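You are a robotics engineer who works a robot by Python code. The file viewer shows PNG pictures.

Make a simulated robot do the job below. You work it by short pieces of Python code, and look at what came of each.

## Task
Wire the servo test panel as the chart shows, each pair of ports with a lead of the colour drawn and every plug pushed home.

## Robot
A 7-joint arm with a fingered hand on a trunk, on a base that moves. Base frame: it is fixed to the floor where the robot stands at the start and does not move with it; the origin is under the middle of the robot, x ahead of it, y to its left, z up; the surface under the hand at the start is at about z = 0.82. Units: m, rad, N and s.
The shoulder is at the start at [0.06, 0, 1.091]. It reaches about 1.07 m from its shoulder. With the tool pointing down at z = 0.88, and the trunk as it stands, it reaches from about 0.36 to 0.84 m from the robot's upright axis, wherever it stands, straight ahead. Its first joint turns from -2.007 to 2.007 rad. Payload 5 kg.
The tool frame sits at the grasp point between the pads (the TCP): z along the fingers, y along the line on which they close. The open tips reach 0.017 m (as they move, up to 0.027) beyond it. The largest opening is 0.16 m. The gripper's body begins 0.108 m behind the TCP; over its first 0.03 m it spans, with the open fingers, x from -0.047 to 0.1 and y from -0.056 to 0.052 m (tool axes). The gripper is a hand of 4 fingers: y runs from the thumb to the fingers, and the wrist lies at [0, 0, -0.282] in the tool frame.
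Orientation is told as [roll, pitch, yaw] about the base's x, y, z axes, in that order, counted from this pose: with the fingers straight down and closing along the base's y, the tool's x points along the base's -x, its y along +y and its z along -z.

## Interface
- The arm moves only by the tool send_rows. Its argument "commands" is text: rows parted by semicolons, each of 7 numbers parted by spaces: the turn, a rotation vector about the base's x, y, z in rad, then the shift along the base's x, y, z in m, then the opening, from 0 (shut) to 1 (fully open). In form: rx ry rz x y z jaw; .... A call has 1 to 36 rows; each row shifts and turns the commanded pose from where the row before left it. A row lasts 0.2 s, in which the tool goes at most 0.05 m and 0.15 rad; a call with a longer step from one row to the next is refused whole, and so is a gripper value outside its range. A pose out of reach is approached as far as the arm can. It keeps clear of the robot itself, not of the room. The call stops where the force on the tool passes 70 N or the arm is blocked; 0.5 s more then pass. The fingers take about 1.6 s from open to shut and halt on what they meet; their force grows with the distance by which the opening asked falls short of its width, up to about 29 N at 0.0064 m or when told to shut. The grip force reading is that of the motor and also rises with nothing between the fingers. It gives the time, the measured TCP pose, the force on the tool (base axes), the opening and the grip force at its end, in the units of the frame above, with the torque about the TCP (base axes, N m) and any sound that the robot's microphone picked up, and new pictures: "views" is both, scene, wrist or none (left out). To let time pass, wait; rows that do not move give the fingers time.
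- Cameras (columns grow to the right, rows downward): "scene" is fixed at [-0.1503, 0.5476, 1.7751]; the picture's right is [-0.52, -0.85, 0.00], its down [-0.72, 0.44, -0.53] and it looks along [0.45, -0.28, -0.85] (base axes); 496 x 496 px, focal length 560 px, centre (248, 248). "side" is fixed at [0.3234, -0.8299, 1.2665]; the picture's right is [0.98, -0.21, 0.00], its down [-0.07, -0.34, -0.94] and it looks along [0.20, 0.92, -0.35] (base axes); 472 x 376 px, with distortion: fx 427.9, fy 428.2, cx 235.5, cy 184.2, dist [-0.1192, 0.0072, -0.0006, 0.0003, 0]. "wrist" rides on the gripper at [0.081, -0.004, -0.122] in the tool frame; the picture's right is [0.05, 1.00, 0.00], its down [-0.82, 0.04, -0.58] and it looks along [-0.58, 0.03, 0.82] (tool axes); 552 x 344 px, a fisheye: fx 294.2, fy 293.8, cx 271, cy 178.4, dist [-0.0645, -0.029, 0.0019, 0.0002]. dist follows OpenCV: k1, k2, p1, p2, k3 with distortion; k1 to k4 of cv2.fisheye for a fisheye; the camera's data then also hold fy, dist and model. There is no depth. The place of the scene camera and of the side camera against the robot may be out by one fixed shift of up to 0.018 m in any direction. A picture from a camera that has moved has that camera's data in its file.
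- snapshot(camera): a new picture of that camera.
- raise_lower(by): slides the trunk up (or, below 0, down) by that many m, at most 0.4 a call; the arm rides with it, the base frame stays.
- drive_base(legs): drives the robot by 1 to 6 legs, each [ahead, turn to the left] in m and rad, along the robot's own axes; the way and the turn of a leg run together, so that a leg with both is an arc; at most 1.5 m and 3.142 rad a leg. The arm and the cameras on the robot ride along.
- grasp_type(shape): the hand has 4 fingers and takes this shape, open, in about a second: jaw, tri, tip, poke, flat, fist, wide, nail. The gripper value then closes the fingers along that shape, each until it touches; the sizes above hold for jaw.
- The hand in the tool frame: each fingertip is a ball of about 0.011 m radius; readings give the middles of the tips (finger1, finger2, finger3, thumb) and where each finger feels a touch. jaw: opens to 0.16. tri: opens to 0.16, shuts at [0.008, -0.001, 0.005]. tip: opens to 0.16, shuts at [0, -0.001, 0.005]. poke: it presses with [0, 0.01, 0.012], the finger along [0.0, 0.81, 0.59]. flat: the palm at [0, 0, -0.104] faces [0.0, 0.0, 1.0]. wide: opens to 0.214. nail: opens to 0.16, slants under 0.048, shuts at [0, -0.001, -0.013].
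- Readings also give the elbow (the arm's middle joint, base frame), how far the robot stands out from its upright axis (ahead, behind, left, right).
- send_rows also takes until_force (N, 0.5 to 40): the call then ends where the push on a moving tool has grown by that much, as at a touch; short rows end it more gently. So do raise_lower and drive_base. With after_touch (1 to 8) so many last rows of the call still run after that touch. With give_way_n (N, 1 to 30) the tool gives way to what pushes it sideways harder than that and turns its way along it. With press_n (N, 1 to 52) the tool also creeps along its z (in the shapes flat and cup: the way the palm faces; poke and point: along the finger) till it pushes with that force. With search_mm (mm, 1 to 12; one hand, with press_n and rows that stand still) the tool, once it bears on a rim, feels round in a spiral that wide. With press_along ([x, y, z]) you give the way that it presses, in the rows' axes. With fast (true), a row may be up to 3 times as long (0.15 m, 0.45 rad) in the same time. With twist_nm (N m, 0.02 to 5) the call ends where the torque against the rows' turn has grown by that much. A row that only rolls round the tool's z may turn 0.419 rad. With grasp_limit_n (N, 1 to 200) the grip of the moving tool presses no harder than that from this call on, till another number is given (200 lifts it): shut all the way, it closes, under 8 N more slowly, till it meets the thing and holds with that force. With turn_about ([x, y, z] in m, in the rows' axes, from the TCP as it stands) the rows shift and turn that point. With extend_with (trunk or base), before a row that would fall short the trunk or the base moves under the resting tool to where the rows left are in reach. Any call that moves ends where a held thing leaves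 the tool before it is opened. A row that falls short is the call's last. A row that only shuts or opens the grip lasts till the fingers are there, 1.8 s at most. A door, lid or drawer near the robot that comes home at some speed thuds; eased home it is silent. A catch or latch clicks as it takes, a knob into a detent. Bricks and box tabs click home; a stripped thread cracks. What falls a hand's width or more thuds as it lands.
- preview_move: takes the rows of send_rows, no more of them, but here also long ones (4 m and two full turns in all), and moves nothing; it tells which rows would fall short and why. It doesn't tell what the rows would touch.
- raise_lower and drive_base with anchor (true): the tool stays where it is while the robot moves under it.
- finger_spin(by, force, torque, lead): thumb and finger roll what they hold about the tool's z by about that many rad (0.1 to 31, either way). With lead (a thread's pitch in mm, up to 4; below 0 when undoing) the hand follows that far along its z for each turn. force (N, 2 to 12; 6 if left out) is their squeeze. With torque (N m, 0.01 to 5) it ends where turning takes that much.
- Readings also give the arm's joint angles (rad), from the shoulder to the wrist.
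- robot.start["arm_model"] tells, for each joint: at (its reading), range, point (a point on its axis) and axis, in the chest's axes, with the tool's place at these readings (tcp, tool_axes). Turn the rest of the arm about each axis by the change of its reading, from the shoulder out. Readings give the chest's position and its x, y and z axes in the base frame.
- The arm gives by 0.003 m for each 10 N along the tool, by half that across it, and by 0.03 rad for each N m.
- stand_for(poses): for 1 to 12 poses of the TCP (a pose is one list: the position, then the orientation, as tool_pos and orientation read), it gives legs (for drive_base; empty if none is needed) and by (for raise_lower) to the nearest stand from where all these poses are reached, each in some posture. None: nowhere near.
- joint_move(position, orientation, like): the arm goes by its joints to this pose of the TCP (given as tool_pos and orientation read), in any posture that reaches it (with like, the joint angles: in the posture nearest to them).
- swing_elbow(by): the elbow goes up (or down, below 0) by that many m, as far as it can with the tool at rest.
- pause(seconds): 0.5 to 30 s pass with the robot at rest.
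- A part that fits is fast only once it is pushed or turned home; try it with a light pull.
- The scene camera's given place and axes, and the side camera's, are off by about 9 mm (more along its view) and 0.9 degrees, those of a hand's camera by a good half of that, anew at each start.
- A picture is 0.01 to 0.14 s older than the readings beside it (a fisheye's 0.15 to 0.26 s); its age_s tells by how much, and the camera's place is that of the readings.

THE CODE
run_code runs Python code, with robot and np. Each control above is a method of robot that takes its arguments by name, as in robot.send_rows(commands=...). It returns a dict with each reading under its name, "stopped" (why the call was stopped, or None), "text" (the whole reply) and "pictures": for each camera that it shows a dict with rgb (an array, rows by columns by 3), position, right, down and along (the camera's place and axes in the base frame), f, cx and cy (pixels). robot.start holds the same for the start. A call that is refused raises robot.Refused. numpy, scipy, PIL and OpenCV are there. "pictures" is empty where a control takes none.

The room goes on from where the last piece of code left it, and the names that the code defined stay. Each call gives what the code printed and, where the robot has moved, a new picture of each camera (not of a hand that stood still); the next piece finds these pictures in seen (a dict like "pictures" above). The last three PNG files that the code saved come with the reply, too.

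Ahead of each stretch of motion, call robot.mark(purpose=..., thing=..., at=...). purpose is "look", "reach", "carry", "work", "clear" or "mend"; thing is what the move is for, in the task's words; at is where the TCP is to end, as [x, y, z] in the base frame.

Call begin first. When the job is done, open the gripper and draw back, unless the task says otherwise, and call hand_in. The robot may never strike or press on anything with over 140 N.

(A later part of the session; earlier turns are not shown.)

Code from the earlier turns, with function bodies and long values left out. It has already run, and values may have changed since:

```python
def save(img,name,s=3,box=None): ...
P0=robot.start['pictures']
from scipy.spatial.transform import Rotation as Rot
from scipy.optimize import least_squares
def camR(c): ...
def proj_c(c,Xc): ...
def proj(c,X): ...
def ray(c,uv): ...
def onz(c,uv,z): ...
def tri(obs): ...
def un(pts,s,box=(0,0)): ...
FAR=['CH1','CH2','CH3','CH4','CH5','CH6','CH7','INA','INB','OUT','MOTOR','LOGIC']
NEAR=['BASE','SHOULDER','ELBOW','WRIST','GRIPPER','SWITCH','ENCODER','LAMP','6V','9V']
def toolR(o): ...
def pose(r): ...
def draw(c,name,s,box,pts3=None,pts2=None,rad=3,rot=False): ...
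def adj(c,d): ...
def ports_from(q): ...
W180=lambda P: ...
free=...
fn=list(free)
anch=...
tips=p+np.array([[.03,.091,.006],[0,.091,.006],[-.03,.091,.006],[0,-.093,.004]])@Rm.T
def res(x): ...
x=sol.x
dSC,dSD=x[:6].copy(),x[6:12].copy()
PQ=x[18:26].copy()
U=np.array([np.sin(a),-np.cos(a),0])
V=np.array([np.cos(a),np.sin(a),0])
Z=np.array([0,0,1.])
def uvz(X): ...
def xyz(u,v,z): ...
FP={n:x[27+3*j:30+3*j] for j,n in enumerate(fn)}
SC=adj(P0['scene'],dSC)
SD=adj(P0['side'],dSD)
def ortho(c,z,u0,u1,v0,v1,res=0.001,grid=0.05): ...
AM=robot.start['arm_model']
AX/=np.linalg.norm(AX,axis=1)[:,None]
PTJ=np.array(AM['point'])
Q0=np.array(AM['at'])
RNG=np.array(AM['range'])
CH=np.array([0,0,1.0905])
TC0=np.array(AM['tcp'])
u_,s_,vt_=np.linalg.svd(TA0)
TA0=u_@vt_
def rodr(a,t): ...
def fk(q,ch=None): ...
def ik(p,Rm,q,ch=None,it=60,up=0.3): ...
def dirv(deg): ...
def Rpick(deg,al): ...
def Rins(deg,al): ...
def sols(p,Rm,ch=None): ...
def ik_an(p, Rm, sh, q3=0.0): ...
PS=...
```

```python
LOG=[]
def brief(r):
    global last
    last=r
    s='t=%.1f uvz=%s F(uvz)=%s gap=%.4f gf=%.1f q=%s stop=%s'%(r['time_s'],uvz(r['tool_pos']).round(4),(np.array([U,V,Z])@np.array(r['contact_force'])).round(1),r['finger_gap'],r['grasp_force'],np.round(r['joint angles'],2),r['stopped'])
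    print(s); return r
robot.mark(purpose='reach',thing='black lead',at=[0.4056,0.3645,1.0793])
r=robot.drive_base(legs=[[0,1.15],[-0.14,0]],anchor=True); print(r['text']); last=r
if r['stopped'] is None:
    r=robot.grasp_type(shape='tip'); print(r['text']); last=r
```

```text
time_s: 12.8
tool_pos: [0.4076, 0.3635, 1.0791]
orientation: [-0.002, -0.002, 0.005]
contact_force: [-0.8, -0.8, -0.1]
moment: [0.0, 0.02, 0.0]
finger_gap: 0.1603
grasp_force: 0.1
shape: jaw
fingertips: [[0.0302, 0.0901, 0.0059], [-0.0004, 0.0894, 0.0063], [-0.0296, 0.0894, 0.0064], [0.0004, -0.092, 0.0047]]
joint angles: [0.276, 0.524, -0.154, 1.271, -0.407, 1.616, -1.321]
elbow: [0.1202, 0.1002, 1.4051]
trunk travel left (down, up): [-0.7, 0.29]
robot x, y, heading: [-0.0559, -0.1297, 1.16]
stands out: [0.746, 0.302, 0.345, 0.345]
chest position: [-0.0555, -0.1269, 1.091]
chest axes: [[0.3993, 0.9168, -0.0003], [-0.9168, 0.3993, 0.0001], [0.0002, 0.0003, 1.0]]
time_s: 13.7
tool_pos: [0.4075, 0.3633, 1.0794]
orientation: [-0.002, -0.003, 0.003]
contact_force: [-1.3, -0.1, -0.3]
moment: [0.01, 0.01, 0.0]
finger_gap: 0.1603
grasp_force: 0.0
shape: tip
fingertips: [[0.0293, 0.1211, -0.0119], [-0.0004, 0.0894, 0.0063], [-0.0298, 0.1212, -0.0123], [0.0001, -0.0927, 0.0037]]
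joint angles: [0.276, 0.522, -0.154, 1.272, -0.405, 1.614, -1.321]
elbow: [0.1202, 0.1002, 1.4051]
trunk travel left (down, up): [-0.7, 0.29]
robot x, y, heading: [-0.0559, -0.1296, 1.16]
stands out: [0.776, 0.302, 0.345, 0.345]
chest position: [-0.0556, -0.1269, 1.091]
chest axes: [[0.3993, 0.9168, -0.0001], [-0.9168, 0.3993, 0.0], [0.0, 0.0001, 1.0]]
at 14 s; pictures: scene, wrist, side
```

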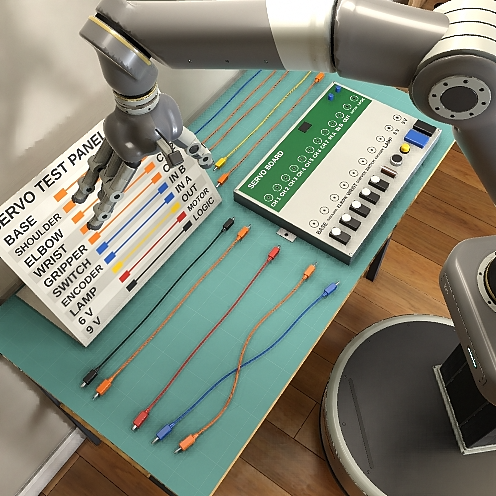

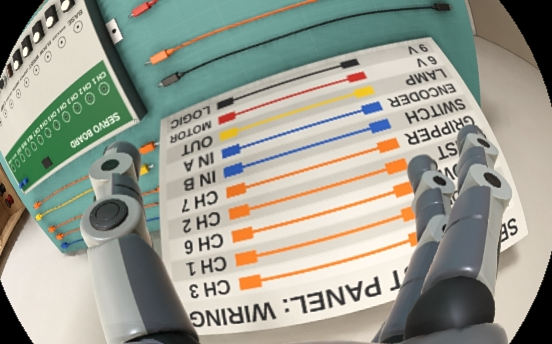

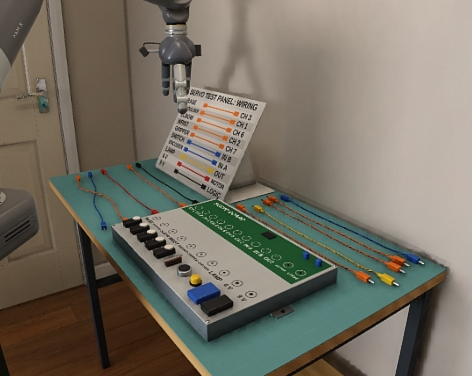

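```python
from scipy.interpolate import PchipInterpolator
from scipy.spatial.transform import RotationSpline
ZT=0.825; ZP=0.859
def Rz(deg): return Rot.from_euler('z',np.radians(deg)).as_matrix()
def Rh(psi,tau,rho=0.):
    """psi: azimuth (table deg) of the camera side; tau>0: wrist leans to the camera side (camera low); rho>0: finger side raised (about the level psi axis)"""
    h=dirv(psi); t=np.radians(tau); z=-Z*np.cos(t)-h*np.sin(t); x=-Z*np.sin(t)+h*np.cos(t); M=np.array([x,np.cross(z,x),z]).T
    return Rot.from_rotvec(-h*np.radians(rho)).as_matrix()@M
def angles(M):
    y=M[:,1]; psi=np.degrees(np.arctan2(y@V,y@U))+90; rho=np.degrees(np.arcsin(y[2]))
    M2=Rot.from_rotvec(dirv(psi)*np.radians(rho)).as_matrix()@M
    return np.array([psi,np.degrees(np.arctan2(-M2[:,2]@dirv(psi),-M2[2,2])),rho])
def state(r,near=None):
    p,M=pose(r); a=angles(M)
    if near is not None: a[0]+=360*np.round((near-a[0])/360)
    return np.r_[uvz(p),a,r['finger_gap']]
def dense(keys,n=600):
    K=np.array(keys,float); d=np.maximum(np.linalg.norm(np.diff(K[:,:3],axis=0),axis=1)/.05,np.radians(np.linalg.norm(np.diff(K[:,3:6],axis=0),axis=1))/.15)+1e-3
    s=np.r_[0,np.cumsum(d)]; return PchipInterpolator(s,K)(np.linspace(0,s[-1],n))
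def plan(keys,vmax=.04,wmax=.135,ease=True):
    D=dense(keys); Ms=Rot.from_matrix(np.array([Rh(*k[3:6]) for k in D]))
    c=np.maximum(np.linalg.norm(np.diff(D[:,:3],axis=0),axis=1)/vmax,(Ms[1:]*Ms[:-1].inv()).magnitude()/wmax)+1e-9
    s=np.r_[0,np.cumsum(c)]
    w=np.ones(max(1,int(np.ceil(s[-1]-1e-6))))
    if ease and s[-1]>1.5: w=np.r_[.5,np.ones(max(0,int(np.ceil(s[-1]-1.4)))),.6,.3]
    t=np.cumsum(w)/w.sum()*s[-1]
    return np.array([[np.interp(tt,s,D[:,j]) for j in range(7)] for tt in np.r_[0,t]])
def rowtext(Wp):
    out=[]
    for a,b in zip(Wp[:-1],Wp[1:]):
        rv=Rot.from_matrix(Rh(*b[3:6])@Rh(*a[3:6]).T).as_rotvec(); d=xyz(*b[:3])-xyz(*a[:3])
        out.append(' '.join('%.5f'%v for v in np.r_[rv,d,np.clip(b[6]/.16,0,1)]))
    return out
def hand_spheres(g):
    e=g/2+.011
    S=[('fing',0,e,.006,.011),('thumb',0,-e,.004,.011),('f2k',0,e+.02,-.05,.013),('thk',0,-e-.025,-.05,.015)]
    for sx,nm in ((.03,'sp1'),(-.03,'sp3')):
        for t in (0,.33,.66): S.append((nm,sx,.121-t*.08,-.012-t*.1,.011+.004*(t>0)))
    S+=[('palm',0,0,-.15,.056),('cam',.085,0,-.123,.019),('wr',0,0,-.22,.04),('wr',0,0,-.282,.06)]
    return S
def clear(k):
    M=Rh(*k[3:6]); p=xyz(*k[:3]); out={}
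    for nm,a,b,c,rad in hand_spheres(k[6]):
        u,v,z=uvz(p+M@[a,b,c])
        def box(lo,hi): 
            q=np.array([u,v,z]); d=np.maximum(np.array(lo)-q,q-np.array(hi)); return np.linalg.norm(np.maximum(d,0))+min(d.max(),0)
        dd={'table':box([-.735,-.19,.7],[.307,.345,ZT]),'panel':box([-.208,-.158,.7],[.208,.129,ZP]),'parts':box([-.195,-.135,.7],[.205,-.083,ZP+.017]),'wall':.365-v}
        dn=max(-(v-.147)*.866+(z-ZT)*.5,z-1.105); du=max(u+.222,-.636-u); dd['chart']=np.hypot(max(dn,0),max(du,0))+min(max(dn,du),0)
        for o,x in dd.items(): out[nm+'/'+o]=min(out.get(nm+'/'+o,9),x-rad)
    return out
def check(Wp,thr=.015):
    m={}
    for i,k in enumerate(Wp):
        for n,x in clear(k).items():
            if x<m.get(n,(9,))[0]: m[n]=(x,i)
    print('rows',len(Wp)-1,'tight:',{n:(round(float(x)*1000),i) for n,(x,i) in m.items() if x<thr})
def run(Wp,views='none',**kw):
    T=rowtext(Wp); n=int(np.ceil(len(T)/36)); sz=int(np.ceil(len(T)/n))
    for i in range(n):
        r=robot.send_rows(commands=';'.join(T[i*sz:(i+1)*sz]),views=views,**kw); brief(r)
        if r['stopped']: break
    return r
def prev(Wp):
    T=rowtext(Wp)
    if len(T)>36:
        idx=np.unique(np.round(np.linspace(0,len(Wp)-1,36)).astype(int)); T=rowtext(Wp[idx])
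    t=robot.preview_move(commands=';'.join(T))['text']; print(t.split('\nfingertips')[0]); return t
s0=state(last); print(s0)
keys=[s0,[-.34,.10,1.0,-55,-15,0,.08],[-.275,.0975,.895,0,-35,0,.026]]
Wp=plan(keys); check(Wp); t=prev(Wp); print(t)
```

```text
[ -0.4009   0.1292   1.0794 247.0962   0.1719  -0.1146   0.1603]
rows 49 tight: {}
every row is in reach
every row is in reach
fingertips at the last pose, as now bent (base frame): [[0.323, 0.172, 0.921], [0.346, 0.197, 0.889], [0.303, 0.217, 0.887], [0.514, 0.27, 0.891]]
at 14 s; pictures: scene, wrist, side
```

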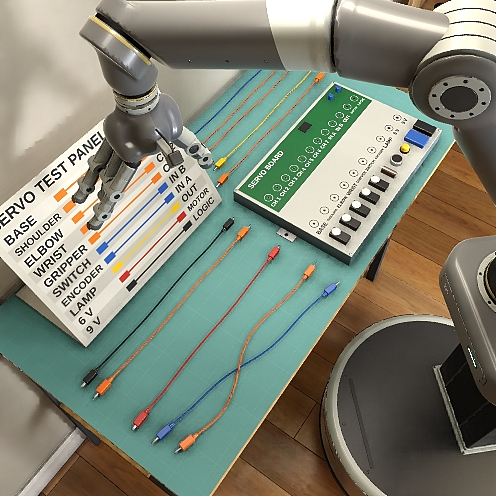

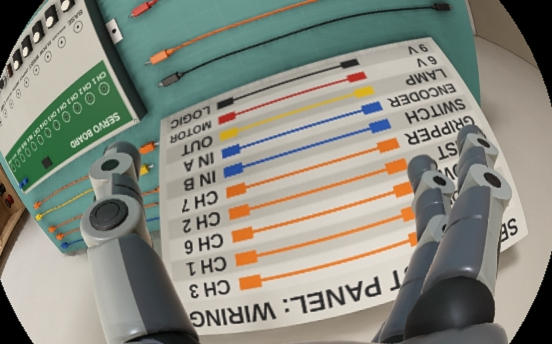

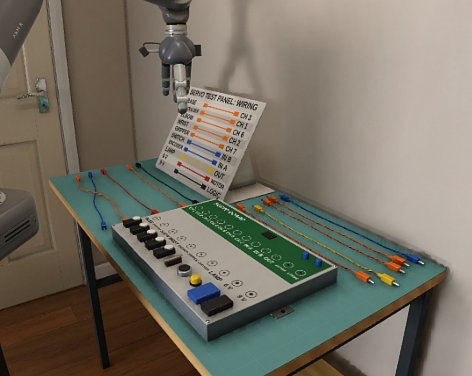

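```python
s0=state(last,-110)
keys=[s0,[-.34,.10,1.0,-55,-15,0,.08],[-.275,.0975,.895,0,-35,0,.026]]
Wp=plan(keys); check(Wp); t=prev(Wp)
VIEWS=[('start',robot.start,P0['wrist'])]
VIEWS.append(('base',last,robot.snapshot(camera='wrist')['pictures']['wrist']))
if t.startswith('every'):
    robot.mark(purpose='reach',thing='black lead',at=list(xyz(-.27,.0975,.84)))
    r=run(Wp); print(r['text']); CMD=Wp[-1].copy(); print(state(r,0)-CMD)
    w=robot.snapshot(camera='wrist')['pictures']['wrist']; VIEWS.append(('preK',r,w)); save(w['rgb'],'a.png',3)
```

```text
rows 17 tight: {}
every row is in reach
t=17.5 uvz=[-0.2754  0.0977  0.8938] F(uvz)=[0.4 0.  0.2] gap=0.0254 gf=0.0 q=[ 0.33  0.72  0.03  1.57 -1.02  1.45 -2.78] stop=None
time_s: 17.5
tool_pos: [0.4278, 0.2355, 0.8938]
orientation: [0.004, 0.61, 1.974]
contact_force: [0.2, -0.4, 0.2]
moment: [0.02, -0.03, -0.02]
finger_gap: 0.0254
grasp_force: 0.0
shape: tip
fingertips: [[0.0301, 0.1225, -0.013], [-0.0008, 0.0186, 0.0037], [-0.0307, 0.1229, -0.0124], [0.0008, -0.0229, 0.0029]]
joint angles: [0.328, 0.721, 0.033, 1.573, -1.016, 1.447, -2.78]
elbow: [0.1603, 0.1394, 1.355]
joints allow a turn about the tool's z of: [6.283, -0.175]
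trunk travel left (down, up): [-0.7, 0.29]
robot x, y, heading: [-0.0559, -0.1296, 1.16]
stands out: [0.699, 0.302, 0.345, 0.345]
chest position: [-0.0556, -0.1271, 1.091]
chest axes: [[0.3993, 0.9168, 0.0001], [-0.9168, 0.3993, 0.0002], [0.0001, -0.0001, 1.0]]
[-0.0004  0.0002 -0.0012 -0.1047  0.0494  0.1878 -0.0006]
at 17 s; pictures: scene, wrist, side, a.png
```

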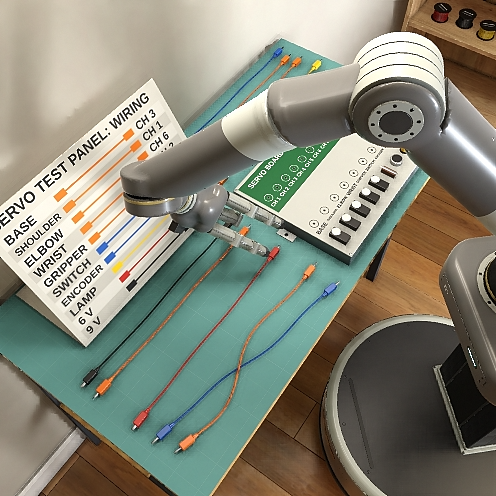

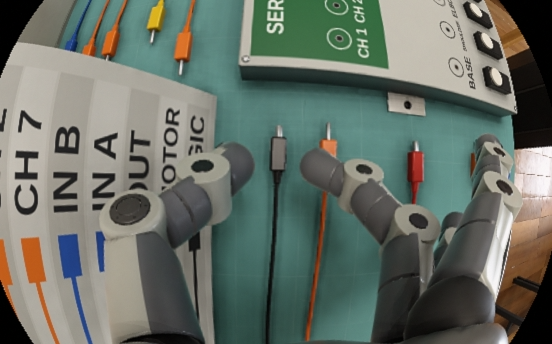

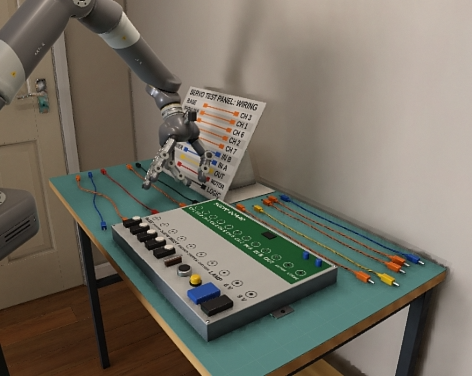

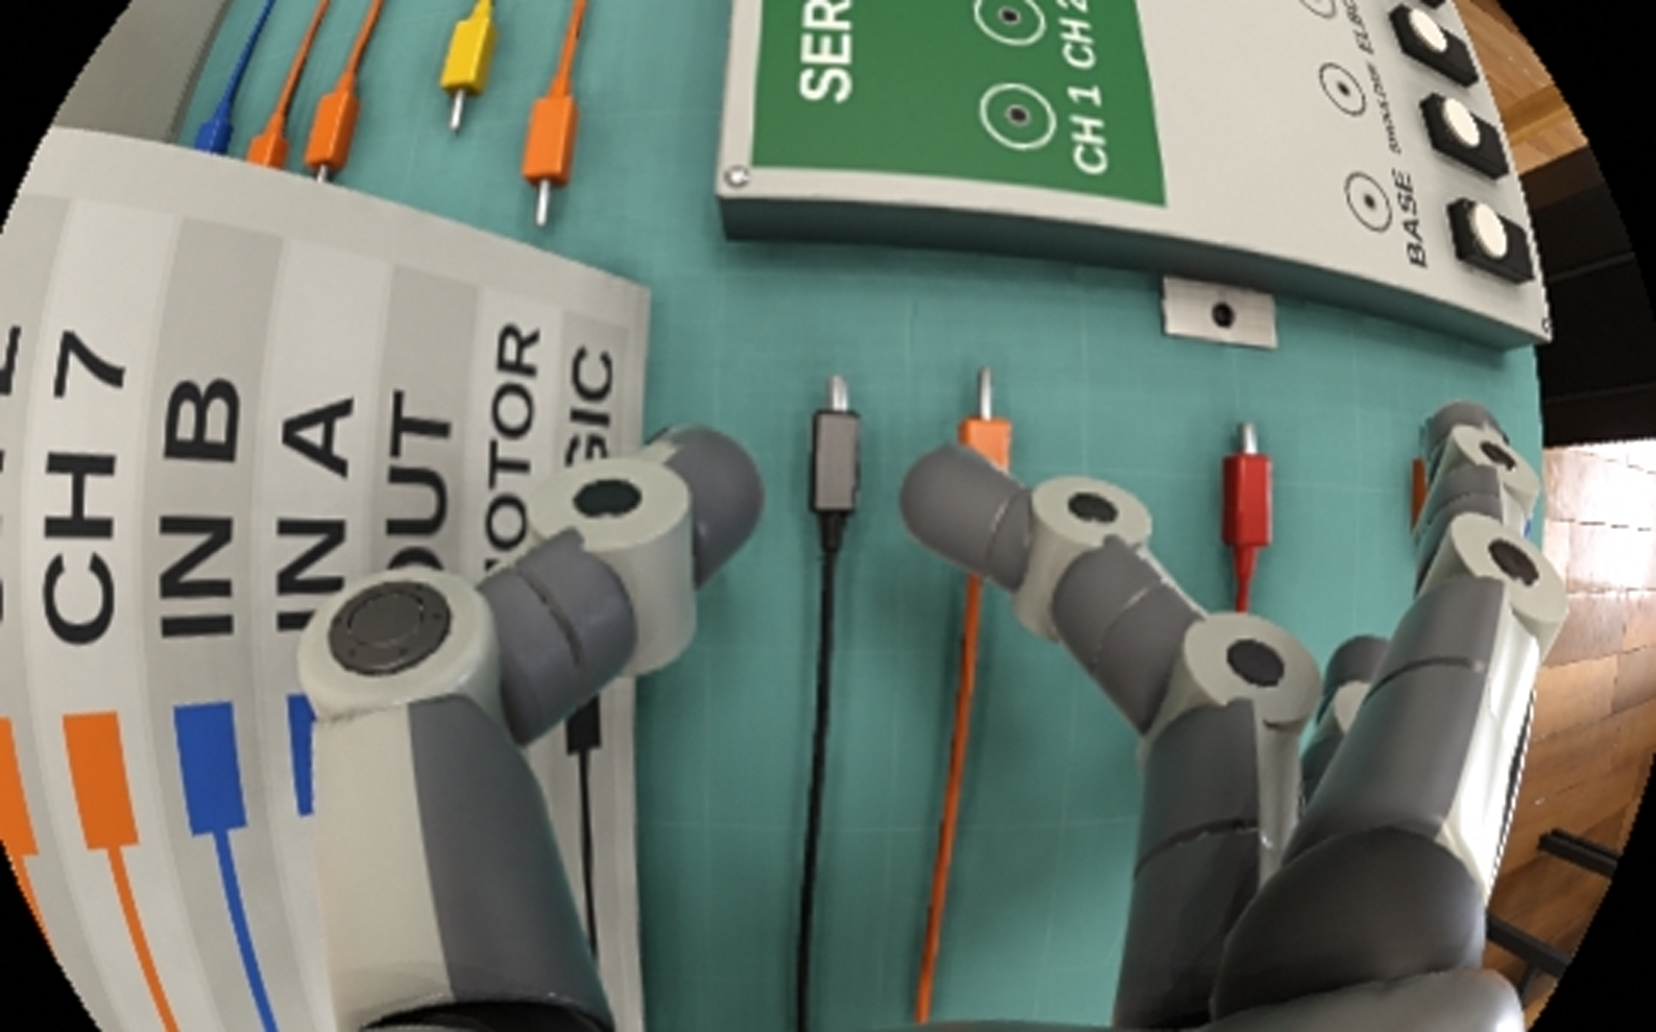

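```python
from scipy.ndimage import map_coordinates, gaussian_filter
def adjw(c,d):
    c2=dict(c); Rc=camR(c); c2['position']=c['position']+Rc@d[:3]; c2['right'],c2['down'],c2['along']=(Rc@Rot.from_rotvec(d[3:6]).as_matrix()).T; return c2
Rc=camR(P0['wrist']); dW=np.r_[Rc.T@x[12:15],Rc.T@x[15:18]]
PN=FAR+NEAR
def gray(c): return c['rgb'].astype(float)@[.45,.2,.35]
ang=np.linspace(0,2*np.pi,48,endpoint=False); CIRC=np.stack([np.cos(ang),np.sin(ang),0*ang],1)
def samp(c,g,X):
    q=proj(c,X.reshape(-1,3)); return map_coordinates(g,[q[:,1],q[:,0]],order=1,mode='nearest').reshape(X.shape[:-1])
def ringfit(c,X,sign,rad=.0103,rng=.006,g=None):
    g=gray(c) if g is None else g
    best=X.copy()
    for rg,st in ((rng,.0006),(.0007,.0001)):
        o=np.arange(-rg,rg+1e-9,st); uu,vv=np.meshgrid(o,o); C=best+uu.reshape(-1,1)*U+vv.reshape(-1,1)*V
        f=lambda rr:samp(c,g,C[:,None,:]+rr*CIRC[None])
        m=f(rad); d=sign*(m-.5*(f(rad-.002)+f(rad+.002)))
        sc=np.tanh(d/60).mean(1); i=sc.argmax(); best=C[i]
    return best,sc[i],(d[i]>8).mean()
PT=ports_from(PQ)
w=adjw(VIEWS[-1][2],dW)
for rad in (.009,.0095,.01,.0105,.011):
    print(rad,[ (uvz(b)-uvz(PT[i])).round(4)[:2].tolist()+[round(s,2)] for i,sg in ((0,1),(12,-1)) for b,s,f in [ringfit(w,PT[i],sg,rad)]])
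draw(w,'a.png',8,(230,0,430,200),np.vstack([PT[[0,1,12,13]],FP['pK_R'],FP['pO2_R'],FP['pR_R'],FP['cFL'],FP['tabL']]));
draw(w,'b.png',12,(50,0,200,90));
```

```text
0.009 [[0.0026, -0.0029, np.float64(0.93)], [0.0025, -0.0016, np.float64(0.78)]]
0.0095 [[0.0025, -0.0029, np.float64(0.76)], [0.0025, -0.0016, np.float64(0.61)]]
0.01 [[0.003, -0.0011, np.float64(0.13)], [0.0038, -0.0016, np.float64(0.18)]]
0.0105 [[0.0029, -0.0006, np.float64(0.17)], [0.0047, -0.0009, np.float64(0.19)]]
0.011 [[0.0034, -0.0002, np.float64(0.17)], [0.005, -0.0003, np.float64(0.18)]]
at 17 s; pictures: a.png, b.png
```

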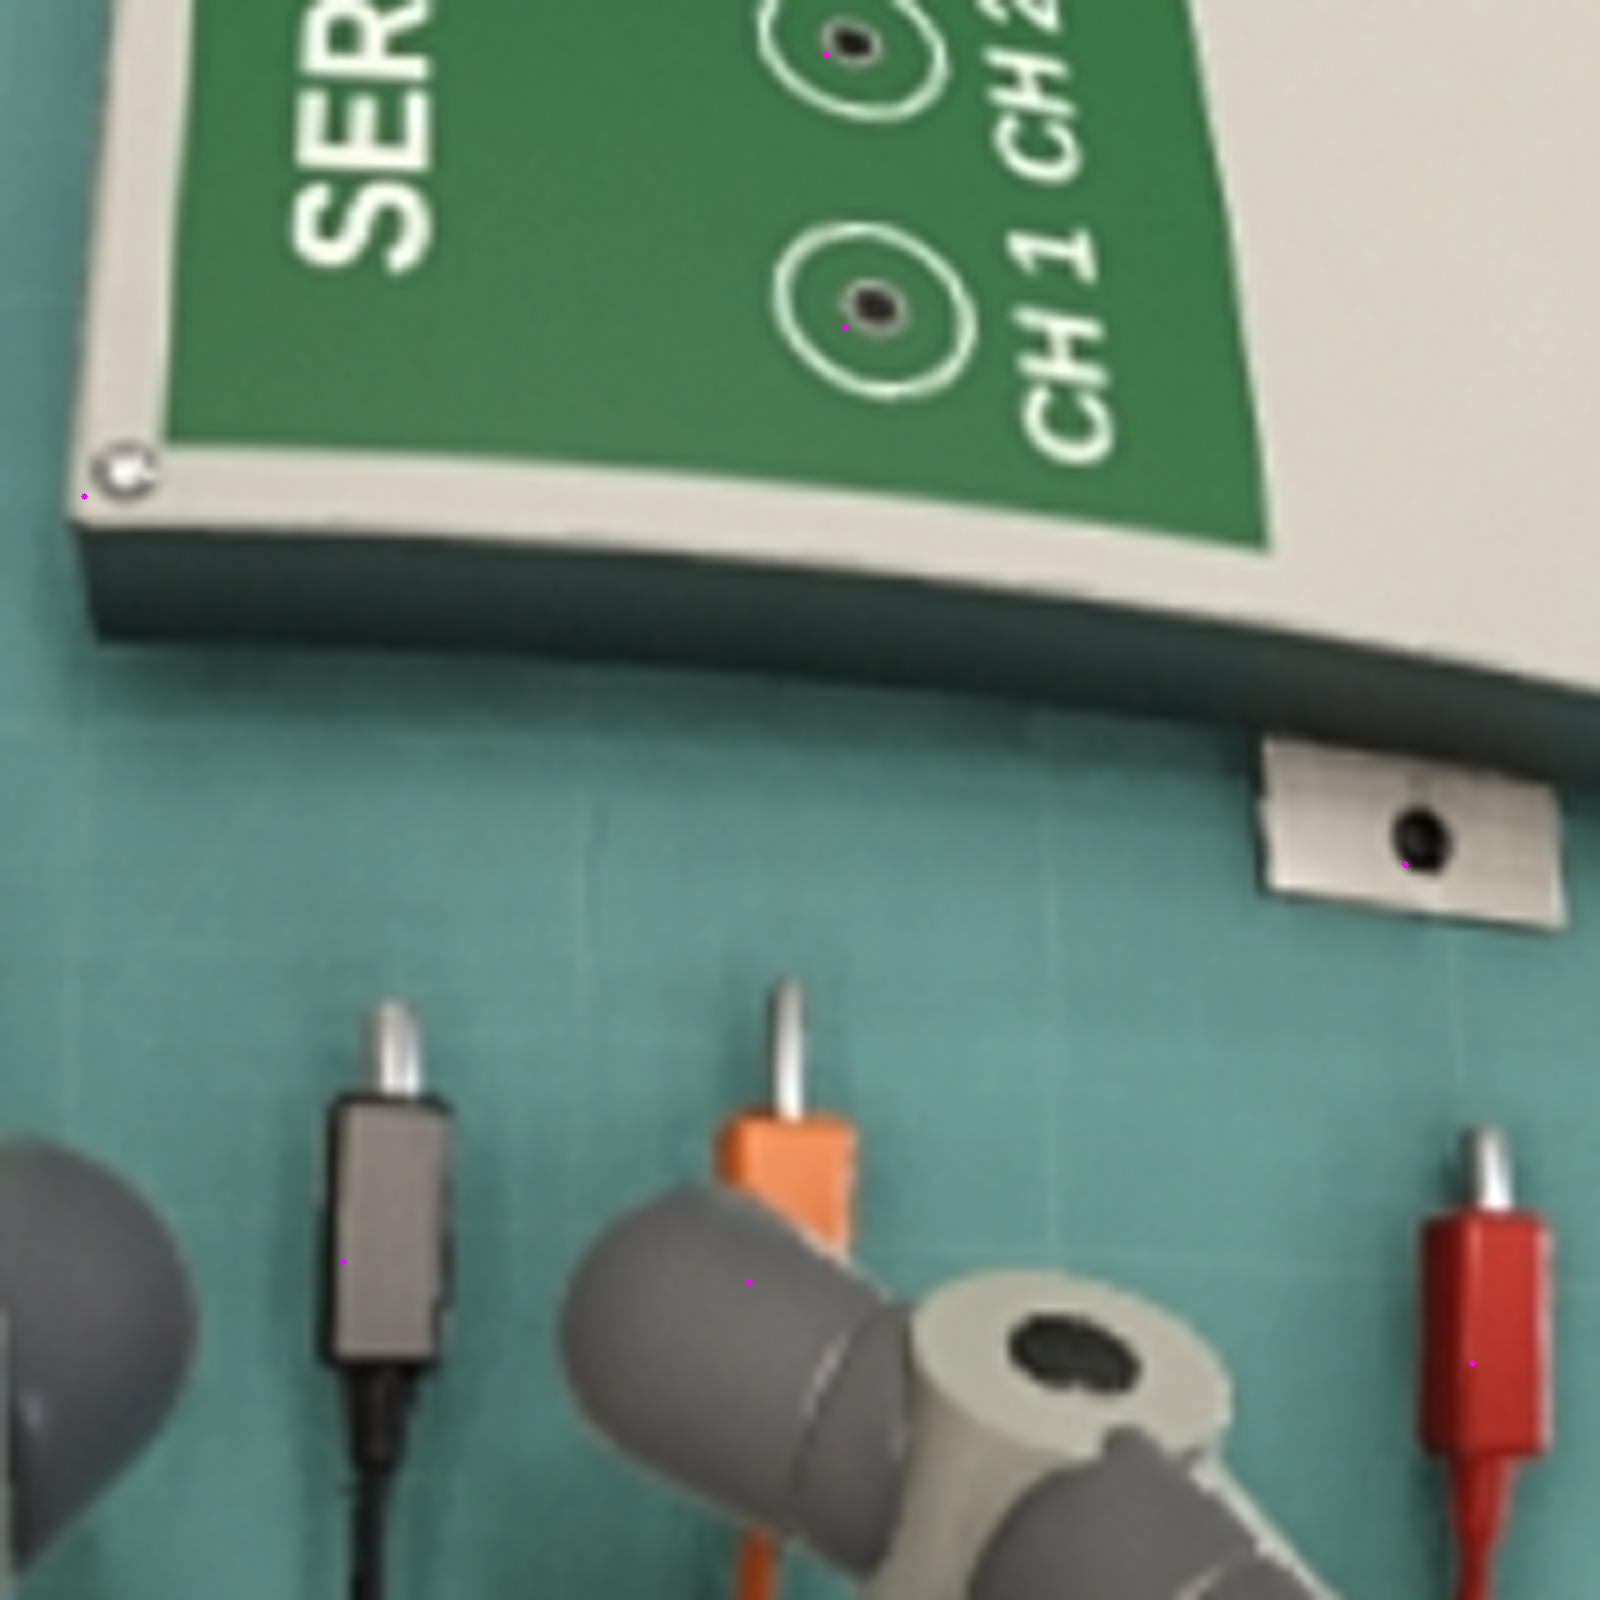

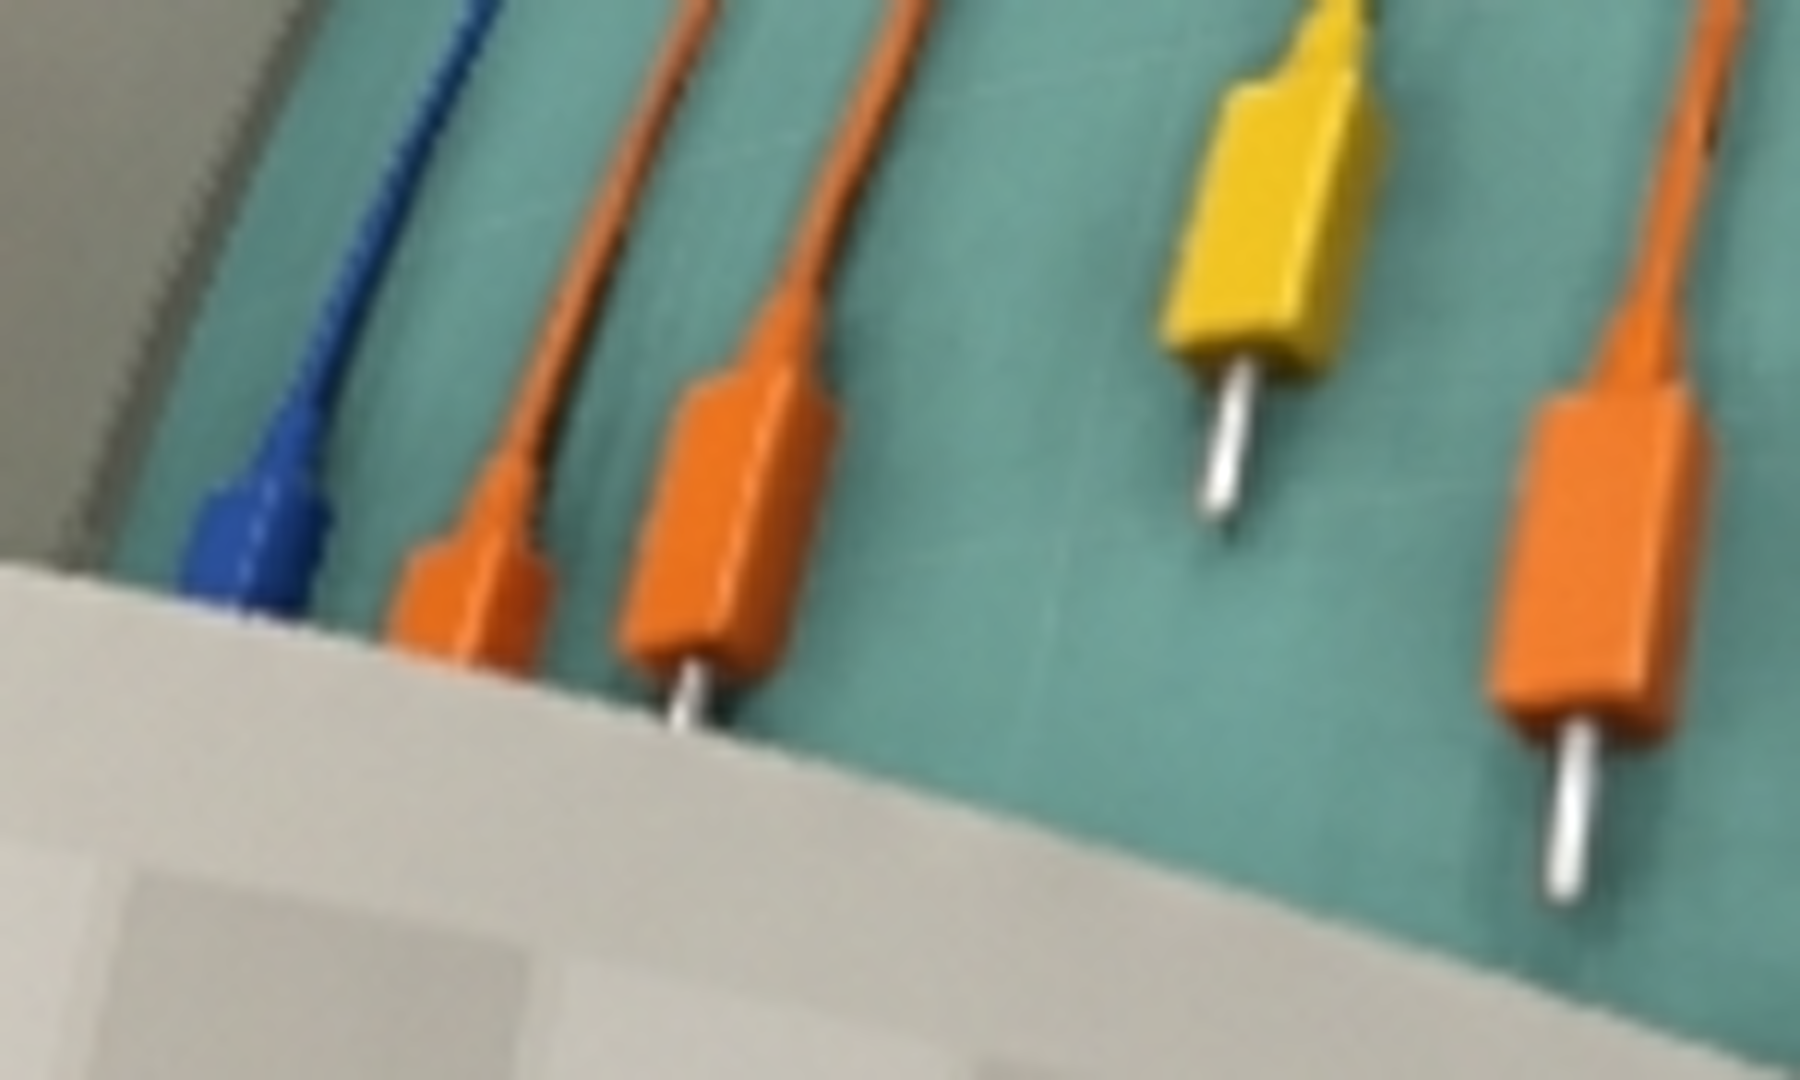

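```python
def find_rings(c,rng=.005,minsc=.35,minfrac=.8):
    g=gray(c); out={}; H,W_=g.shape
    for i,X in enumerate(ports_from(PQ)):
        Xc=(X-c['position'])@camR(c)
        if Xc[2]<0.02: continue
        q=proj(c,X+.011*CIRC)
        if q[:,0].min()<1 or q[:,1].min()<1 or q[:,0].max()>W_-2 or q[:,1].max()>H-2: continue
        b,s,f=ringfit(c,X,1 if i<12 else -1,.009,rng,g)
        if s>minsc and f>minfrac: out[i]=proj(c,b)[0]
    return out
RO={}
for j,(nm,r_,c) in enumerate(VIEWS):
    RO[j]=find_rings(adjw(c,dW),minsc=.25); print(nm,list(RO[j]))
rsc=find_rings(SC,.002,.2,.6); rsd=find_rings(SD,.002,.1,.5); print(len(rsc),len(rsd))
def conv(n): return {({'wrist':0}.get(k,k)):v for k,v in free[n].items()}
FREE={n:conv(n) for n in fn}
for n in ('pK_R','pR_R'): pass
FREE['tabL'][2]=un((1422,840),8,(230,0)); FREE['cFL'][2]=un((126,471),8,(230,0)); FREE['pK_R'][2]=un((388,1232),8,(230,0)); FREE['pR_R'][2]=un((1484,1335),8,(230,0))
FREE['pO3_L'][2]=un((1600,565),12,(50,0)); FREE['pY_L'][2]=un((1275,225),12,(50,0)); FREE['chartBR'][2]=un((651,289),3)
ZC=0.8314; EXTRA=[]
def calib(verbose=True):
    global dSC,dSD,dW,PQ,ZC,FP,SC,SD,PT,DV
    js=[j for j in RO if len(RO[j])]+[j for j in (0,2) if not len(RO[j])]; nv=len(js)
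    def res(x):
        C={'scene':adj(P0['scene'],x[:6]),'side':adj(P0['side'],x[6:12])}
        r=[]; PT=ports_from(x[18:26]); off=27+3*len(fn)
        for k,j in enumerate(js):
            d=x[off+6*k:off+6*k+6]; C[j]=adjw(adj(VIEWS[j][2],d),x[12:18]); r+=list(d[:3]/.0004)+list(d[3:]/.002)
            if RO[j]: r+=list((proj(C[j],PT[list(RO[j])])-np.array(list(RO[j].values()))).ravel()/.25)
        for k,ob in (('scene',rsc),('side',rsd)): r+=list((proj(C[k],PT[list(ob)])-np.array(list(ob.values()))).ravel()/.25)
        for j,n in enumerate(fn):
            X=x[27+3*j:30+3*j]
            for k,uv in FREE[n].items(): r+=list((proj(C[k],X)[0]-uv)/.7)
            if n[0]=='p': r.append((X[2]-x[26])/.0005)
        for k,i,uv in anch:
            if k!='wrist': r+=list((proj(C[k],tips[i])[0]-uv)/1.2)
        for f in EXTRA: r+=list(f(x))
        r+=list(x[0:12]/.012)+list(x[12:15]/.004)+list(x[15:18]/.007)
        return np.array(r)
    x0=np.r_[dSC,dSD,dW,PQ,ZC,np.concatenate([FP[n] for n in fn]),np.zeros(6*nv)]
    s=least_squares(res,x0,loss='soft_l1',x_scale=.001,max_nfev=40); x=s.x
    dSC,dSD,dW,PQ,ZC=x[:6],x[6:12],x[12:18],x[18:26],x[26]; FP={n:x[27+3*j:30+3*j] for j,n in enumerate(fn)}
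    DV={j:x[27+3*len(fn)+6*k:][:6] for k,j in enumerate(js)}
    SC=adj(P0['scene'],dSC); SD=adj(P0['side'],dSD); PT=ports_from(PQ)
    sd=np.sqrt(np.diag(np.linalg.inv(s.jac.T@s.jac)))
    if verbose:
        print('cost',s.cost,'n',len(s.fun)); print('dW',dW,'+-',sd[12:18]); print('PQ',PQ,'+-',sd[18:26],'ZC',ZC,sd[26]); print('CH1',uvz(PT[0]),'9V',uvz(PT[21]))
calib()
for n in ['pK_R','pO2_R','pR_R','tabL','chartBR']: print(n,uvz(FP[n]))
w=adjw(VIEWS[2][2],dW)
print('black top face',uvz(onz(w,un([(326,1100),(452,1100),(318,1362),(446,1362)],8,(230,0)),ZC+.004)))
print('black pin',uvz(onz(w,un([(394,998),(372,1060),(420,1060),(378,1470)],8,(230,0)),ZC)))
print('orange pin',uvz(onz(w,un([(790,975),(773,1060),(806,1060)],8,(230,0)),ZC)), uvz(onz(w,un([(720,1130),(858,1130)],8,(230,0)),ZC+.004)))
print('panel corner top/bottom',uvz(onz(w,un([(72,522)],8,(230,0)),PQ[2])),[uvz(onz(w,un([(98,640)],8,(230,0)),z)) for z in (.82,.825,.83)])
print('hole',uvz(onz(w,un([(851,303),(897,309),(838,303),(910,309)],8,(230,0)),PQ[2])))
```

```text
start [0, 1, 2, 3, 4, 5, 6, 7, 12, 13, 14, 15, 16, 17]
base [0, 1, 2, 3, 4, 5, 6, 12, 13, 14, 15, 17]
preK [0, 12, 13]
22 20
cost 23.055872590866628 n 339
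dW [-0.0038 -0.0003 -0.0048  0.0001  0.003   0.0029] +- [0.001  0.0011 0.0022 0.0032 0.0028 0.0041]
PQ [ 0.4468 -0.0636  0.8558  0.404   0.0331  0.041   0.0012  0.1135] +- [0.0017 0.0023 0.0024 0.0044 0.0002 0.0002 0.0003 0.0006] ZC 0.8277336210271968 0.002571200462034874
CH1 [-0.1748  0.0545  0.8558] 9V [ 0.1931 -0.0585  0.8558]
pK_R [-0.2621  0.0957  0.8278]
pO2_R [-0.2623  0.0578  0.8277]
pR_R [-0.2665 -0.0218  0.8277]
tabL [-0.212  -0.0174  0.823 ]
chartBR [-0.2166  0.1459  0.8207]
black top face [[-0.2504  0.102   0.8317]
 [-0.2499  0.0903  0.8317]
 [-0.2747  0.1018  0.8317]
 [-0.2742  0.0901  0.8317]]
black pin [[-0.2398  0.0958  0.8277]
 [-0.2459  0.0977  0.8277]
 [-0.2457  0.0931  0.8277]
 [-0.2844  0.0957  0.8277]]
orange pin [[-0.2353  0.0575  0.8277]
 [-0.2438  0.0591  0.8277]
 [-0.2436  0.0558  0.8277]] [[-0.2514  0.065   0.8317]
 [-0.2506  0.0515  0.8317]]
panel corner top/bottom [[-0.203   0.1265  0.8558]] [array([[-0.202 ,  0.1264,  0.82  ]]), array([[-0.2037,  0.126 ,  0.825 ]]), array([[-0.2054,  0.1256,  0.83  ]])]
hole [[-0.1746  0.0569  0.8558]
 [-0.1745  0.0525  0.8558]
 [-0.1748  0.0582  0.8558]
 [-0.1743  0.0512  0.8558]]
at 17 s; pictures: none, as the robot has not moved
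```

```python
def cam_tool():
    # mean pose of the wrist camera in the tool frame, calibrated
    Ps=[];Rs=[]
    for nm,r_,c in VIEWS:
        p,M=pose(r_); w=adjw(c,dW); Ps.append(M.T@(w['position']-p)); Rs.append(M.T@camR(w))
    c=dict(P0['wrist']); c['position']=np.mean(Ps,0); c['right'],c['down'],c['along']=Rot.from_matrix(Rs).mean().as_matrix().T
    return c,np.array(Ps)
CT,Ps=cam_tool(); print(Ps)
def onx(uv,x0):
    d=ray(CT,uv); return CT['position']+d*((x0-CT['position'][0])/d[:,0])[:,None]
print('thumb joints',onx(un([(607,497),(388,625)],3),.013))
print('finger2 joints',onx(un([(1092,507),(1255,662)],3),.011))
print('finger1 joints',onx(un([(1497,452),(1513,560)],3),.041))
print('tips edges', onx(un([(198,1315),(560,1330),(690,1185)],8,(230,0)),0.), onx(un([(690,426)],3),0))
print('ball centres',onx(un([(705,488),(955,500)],3),0))
ft=np.array(last['fingertips'])
c=dict(CT); c['rgb']=VIEWS[2][2]['rgb']
sph=np.array([[np.cos(a),np.sin(a)] for a in np.linspace(0,6.28,40)])
pts=[]
for t in ft:
    d=t-CT['position']; d/=np.linalg.norm(d); e1=np.cross(d,[0,1,0]); e1/=np.linalg.norm(e1); e2=np.cross(d,e1)
    pts+=list(t+.011*(sph[:,:1]*e1+sph[:,1:]*e2))
draw(c,'a.png',4,(160,110,540,260),np.array(pts),rad=2);
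```

```text
[[ 0.0835 -0.0085 -0.1268]
 [ 0.0836 -0.0085 -0.1263]
 [ 0.0844 -0.0101 -0.1278]]
thumb joints [[ 0.013  -0.0359 -0.0185]
 [ 0.013  -0.06   -0.05  ]]
finger2 joints [[ 0.011   0.0402 -0.0125]
 [ 0.011   0.0555 -0.0496]]
finger1 joints [[ 0.041   0.1054 -0.0348]
 [ 0.041   0.0807 -0.0655]]
tips edges [[ 0.     -0.013   0.0044]
 [-0.      0.0111  0.0044]
 [ 0.      0.0228  0.0254]] [[ 0.     -0.0291  0.0286]]
ball centres [[ 0.     -0.0237  0.0054]
 [ 0.      0.0211  0.0048]]
at 17 s; pictures: a.png
```

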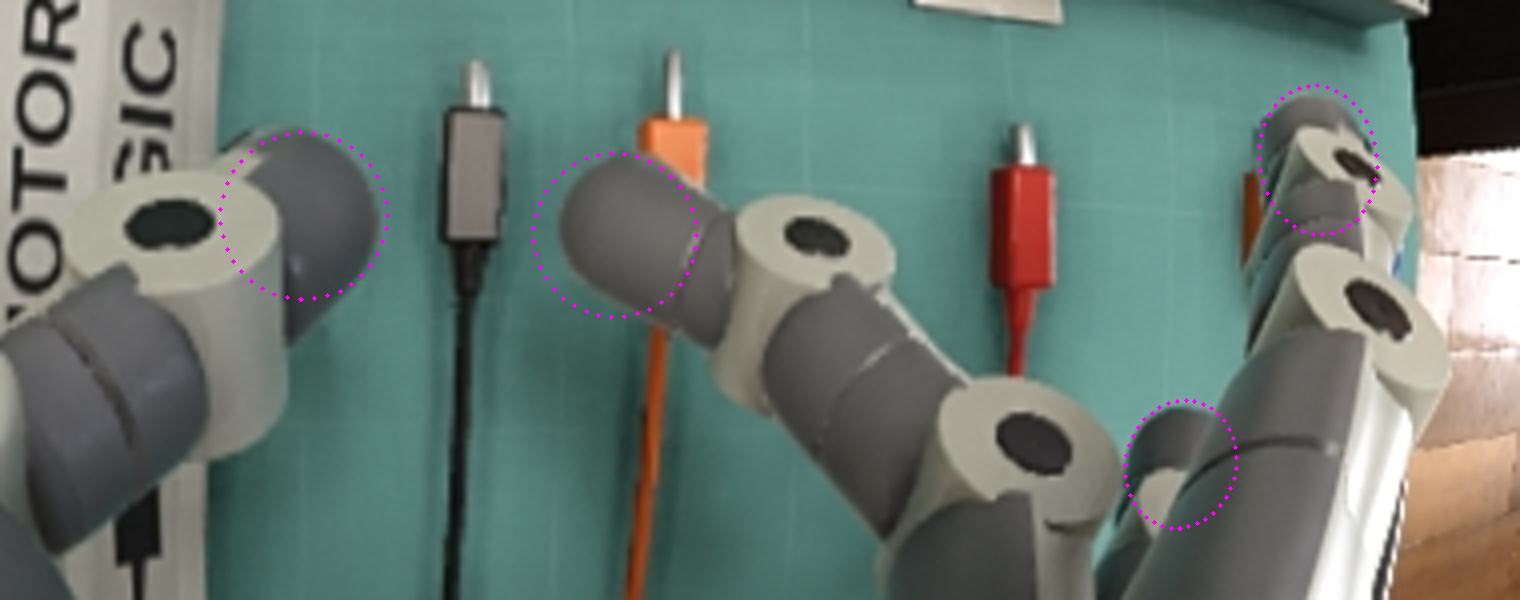

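```python
ZP=PQ[2]; ZT=ZC-.006
PIN=np.array([0,-.001,.0047])
def tcp_of(k): return xyz(*k[:3])-Rh(*k[3:6])@PIN
def rowtext(Wp):
    out=[]
    for a,b in zip(Wp[:-1],Wp[1:]):
        rv=Rot.from_matrix(Rh(*b[3:6])@Rh(*a[3:6]).T).as_rotvec(); d=tcp_of(b)-tcp_of(a)
        out.append(' '.join('%.5f'%v for v in np.r_[rv,d,np.clip(b[6]/.16,0,1)]))
    return out
def hand_spheres(g):
    e=max(g,.012)/2+.0098; d=e-.0225
    S=[('fing',0,e-.001,.0047,.0105),('thumb',0,-e-.001,.0047,.0105),('f2d',0,.040+d*.9,-.0125,.012),('f2k',0,.0555+d*.6,-.05,.013),('thd',0,-.036+-d*.9,-.0185,.013),('thk',0,-.060-d*.6,-.05,.016)]
    for sx,nm in ((.03,'sp1'),(-.03,'sp3')):
        S+=[(nm,sx,.1225,-.0125,.0105),(nm+'d',sx,.1054,-.035,.012),(nm+'k',sx,.081,-.0655,.013),(nm+'k',sx,.06,-.09,.014)]
    S+=[('palm',0,0,-.15,.056),('cam',.085,-.004,-.123,.019),('wr',0,0,-.22,.04),('wr',0,0,-.282,.06)]
    return S
def clear(k):
    M=Rh(*k[3:6]); p=tcp_of(k); out={}
    for nm,a,b,c,rad in hand_spheres(k[6]):
        q=uvz(p+M@[a,b,c]); u,v,z=q
        def box(lo,hi): 
            d=np.maximum(np.array(lo)-q,q-np.array(hi)); return np.linalg.norm(np.maximum(d,0))+min(d.max(),0)
        dd={'table':box([-.735,-.192,.7],[.315,.345,ZT]),'panel':box([-.203,-.162,.7],[.218,.127,ZP]),'parts':box([-.19,-.137,.7],[.215,-.085,ZP+.018]),'wall':.362-v}
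        dn=max(-(v-.146)*.866+(z-ZT)*.5,z-1.105); du=max(u+.217,-.636-u); dd['chart']=np.hypot(max(dn,0),max(du,0))+min(max(dn,du),0)
        for o,x in dd.items(): out[nm+'/'+o]=min(out.get(nm+'/'+o,9),x-rad)
    return out
def cam_tool():
    Ps=[];Rs=[]
    for nm,r_,c in VIEWS:
        p,M=pose(r_); w=adjw(c,dW); Ps.append(M.T@(w['position']-p)); Rs.append(M.T@camR(w))
    c=dict(P0['wrist']); Rm=Rot.from_matrix(Rs).mean().as_matrix(); c['right'],c['down'],c['along']=Rm.T
    c['position']=(np.sum(Ps,0)+4*(np.array([.081,-.004,-.122])+Rm@dW[:3]))/(len(Ps)+4)
    return c
CT=cam_tool(); print(CT['position'])
def camstate(w,near,gap):
    M=camR(w)@camR(CT).T; p=w['position']-M@CT['position']; a=angles(M); a[0]+=360*np.round((near-a[0])/360)
    return np.r_[uvz(p+M@PIN),a,gap]
def state(r,near,gap=None):
    p,M=pose(r); a=angles(M); a[0]+=360*np.round((near-a[0])/360)
    return np.r_[uvz(p+M@PIN),a,r['finger_gap'] if gap is None else gap]
def look(nm,r=None):
    global w
    c=robot.snapshot(camera='wrist')['pictures']['wrist']; VIEWS.append((nm,last,c)); w=adjw(c,dW); return w
def rho_for(tau,marg=.0005):
    t=np.radians(tau); return max(0,np.degrees(np.arcsin((.03*np.sin(t)-.0172*np.cos(t)+marg)/.142)))
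w=adjw(VIEWS[2][2],dW); s0=camstate(w,0,.026); print(s0,state(last,0))
tau=44; rho=rho_for(tau); print(rho)
zpk=ZT+.0105+.019*np.sin(np.radians(rho))
keys=[s0,[-.284,.096,zpk+.03,0,-42,2.5,.019],[-.284,.096,zpk+.007,0,-tau,rho,.019]]
Wp=plan(keys,vmax=.02); check(Wp); check([np.r_[-.271,.096,zpk,0,-tau,rho,.019]]*2)
r=run(Wp); CMD=Wp[-1].copy(); w=look('lowK'); print(camstate(w,0,0)-CMD,state(r,0)-CMD); print(r['fingertips']); save(w['rgb'],'a.png',3)
```

```text
[ 0.0838 -0.0084 -0.1263]
[ -0.2734   0.1003   0.8915  -0.1591 -34.8351   0.2357   0.026 ] [ -0.2727   0.0987   0.8899  -0.1047 -34.9506   0.1878   0.0254]
3.620559458996593
rows 5 tight: {'fing/table': (9, 5), 'thumb/table': (7, 5), 'thk/chart': (3, 5), 'sp3/table': (8, 5)}
rows 1 tight: {'fing/table': (2, 0), 'thumb/table': (0, 0), 'f2d/table': (14, 0), 'thd/table': (13, 0), 'thd/chart': (15, 0), 'thk/chart': (-1, 0), 'sp3/table': (1, 0), 'sp3d/table': (14, 0)}
t=18.9 uvz=[-0.2872  0.0936  0.8421] F(uvz)=[ 0.4 -0.2 -1.1] gap=0.0195 gf=0.0 q=[ 0.23  0.91 -0.02  1.46 -1.1   1.56 -2.77] stop=None
[ 0.0003 -0.0011 -0.0001  0.2414 -0.0807 -0.4093 -0.019 ] [ 0.0001 -0.0015 -0.0018  0.2959 -0.1476 -0.4106  0.0005]
[[0.0304, 0.1221, -0.013], [-0.0003, 0.0202, 0.0059], [-0.0298, 0.1214, -0.0132], [0.0001, -0.0235, 0.0039]]
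at 19 s; pictures: scene, wrist, side, a.png
```

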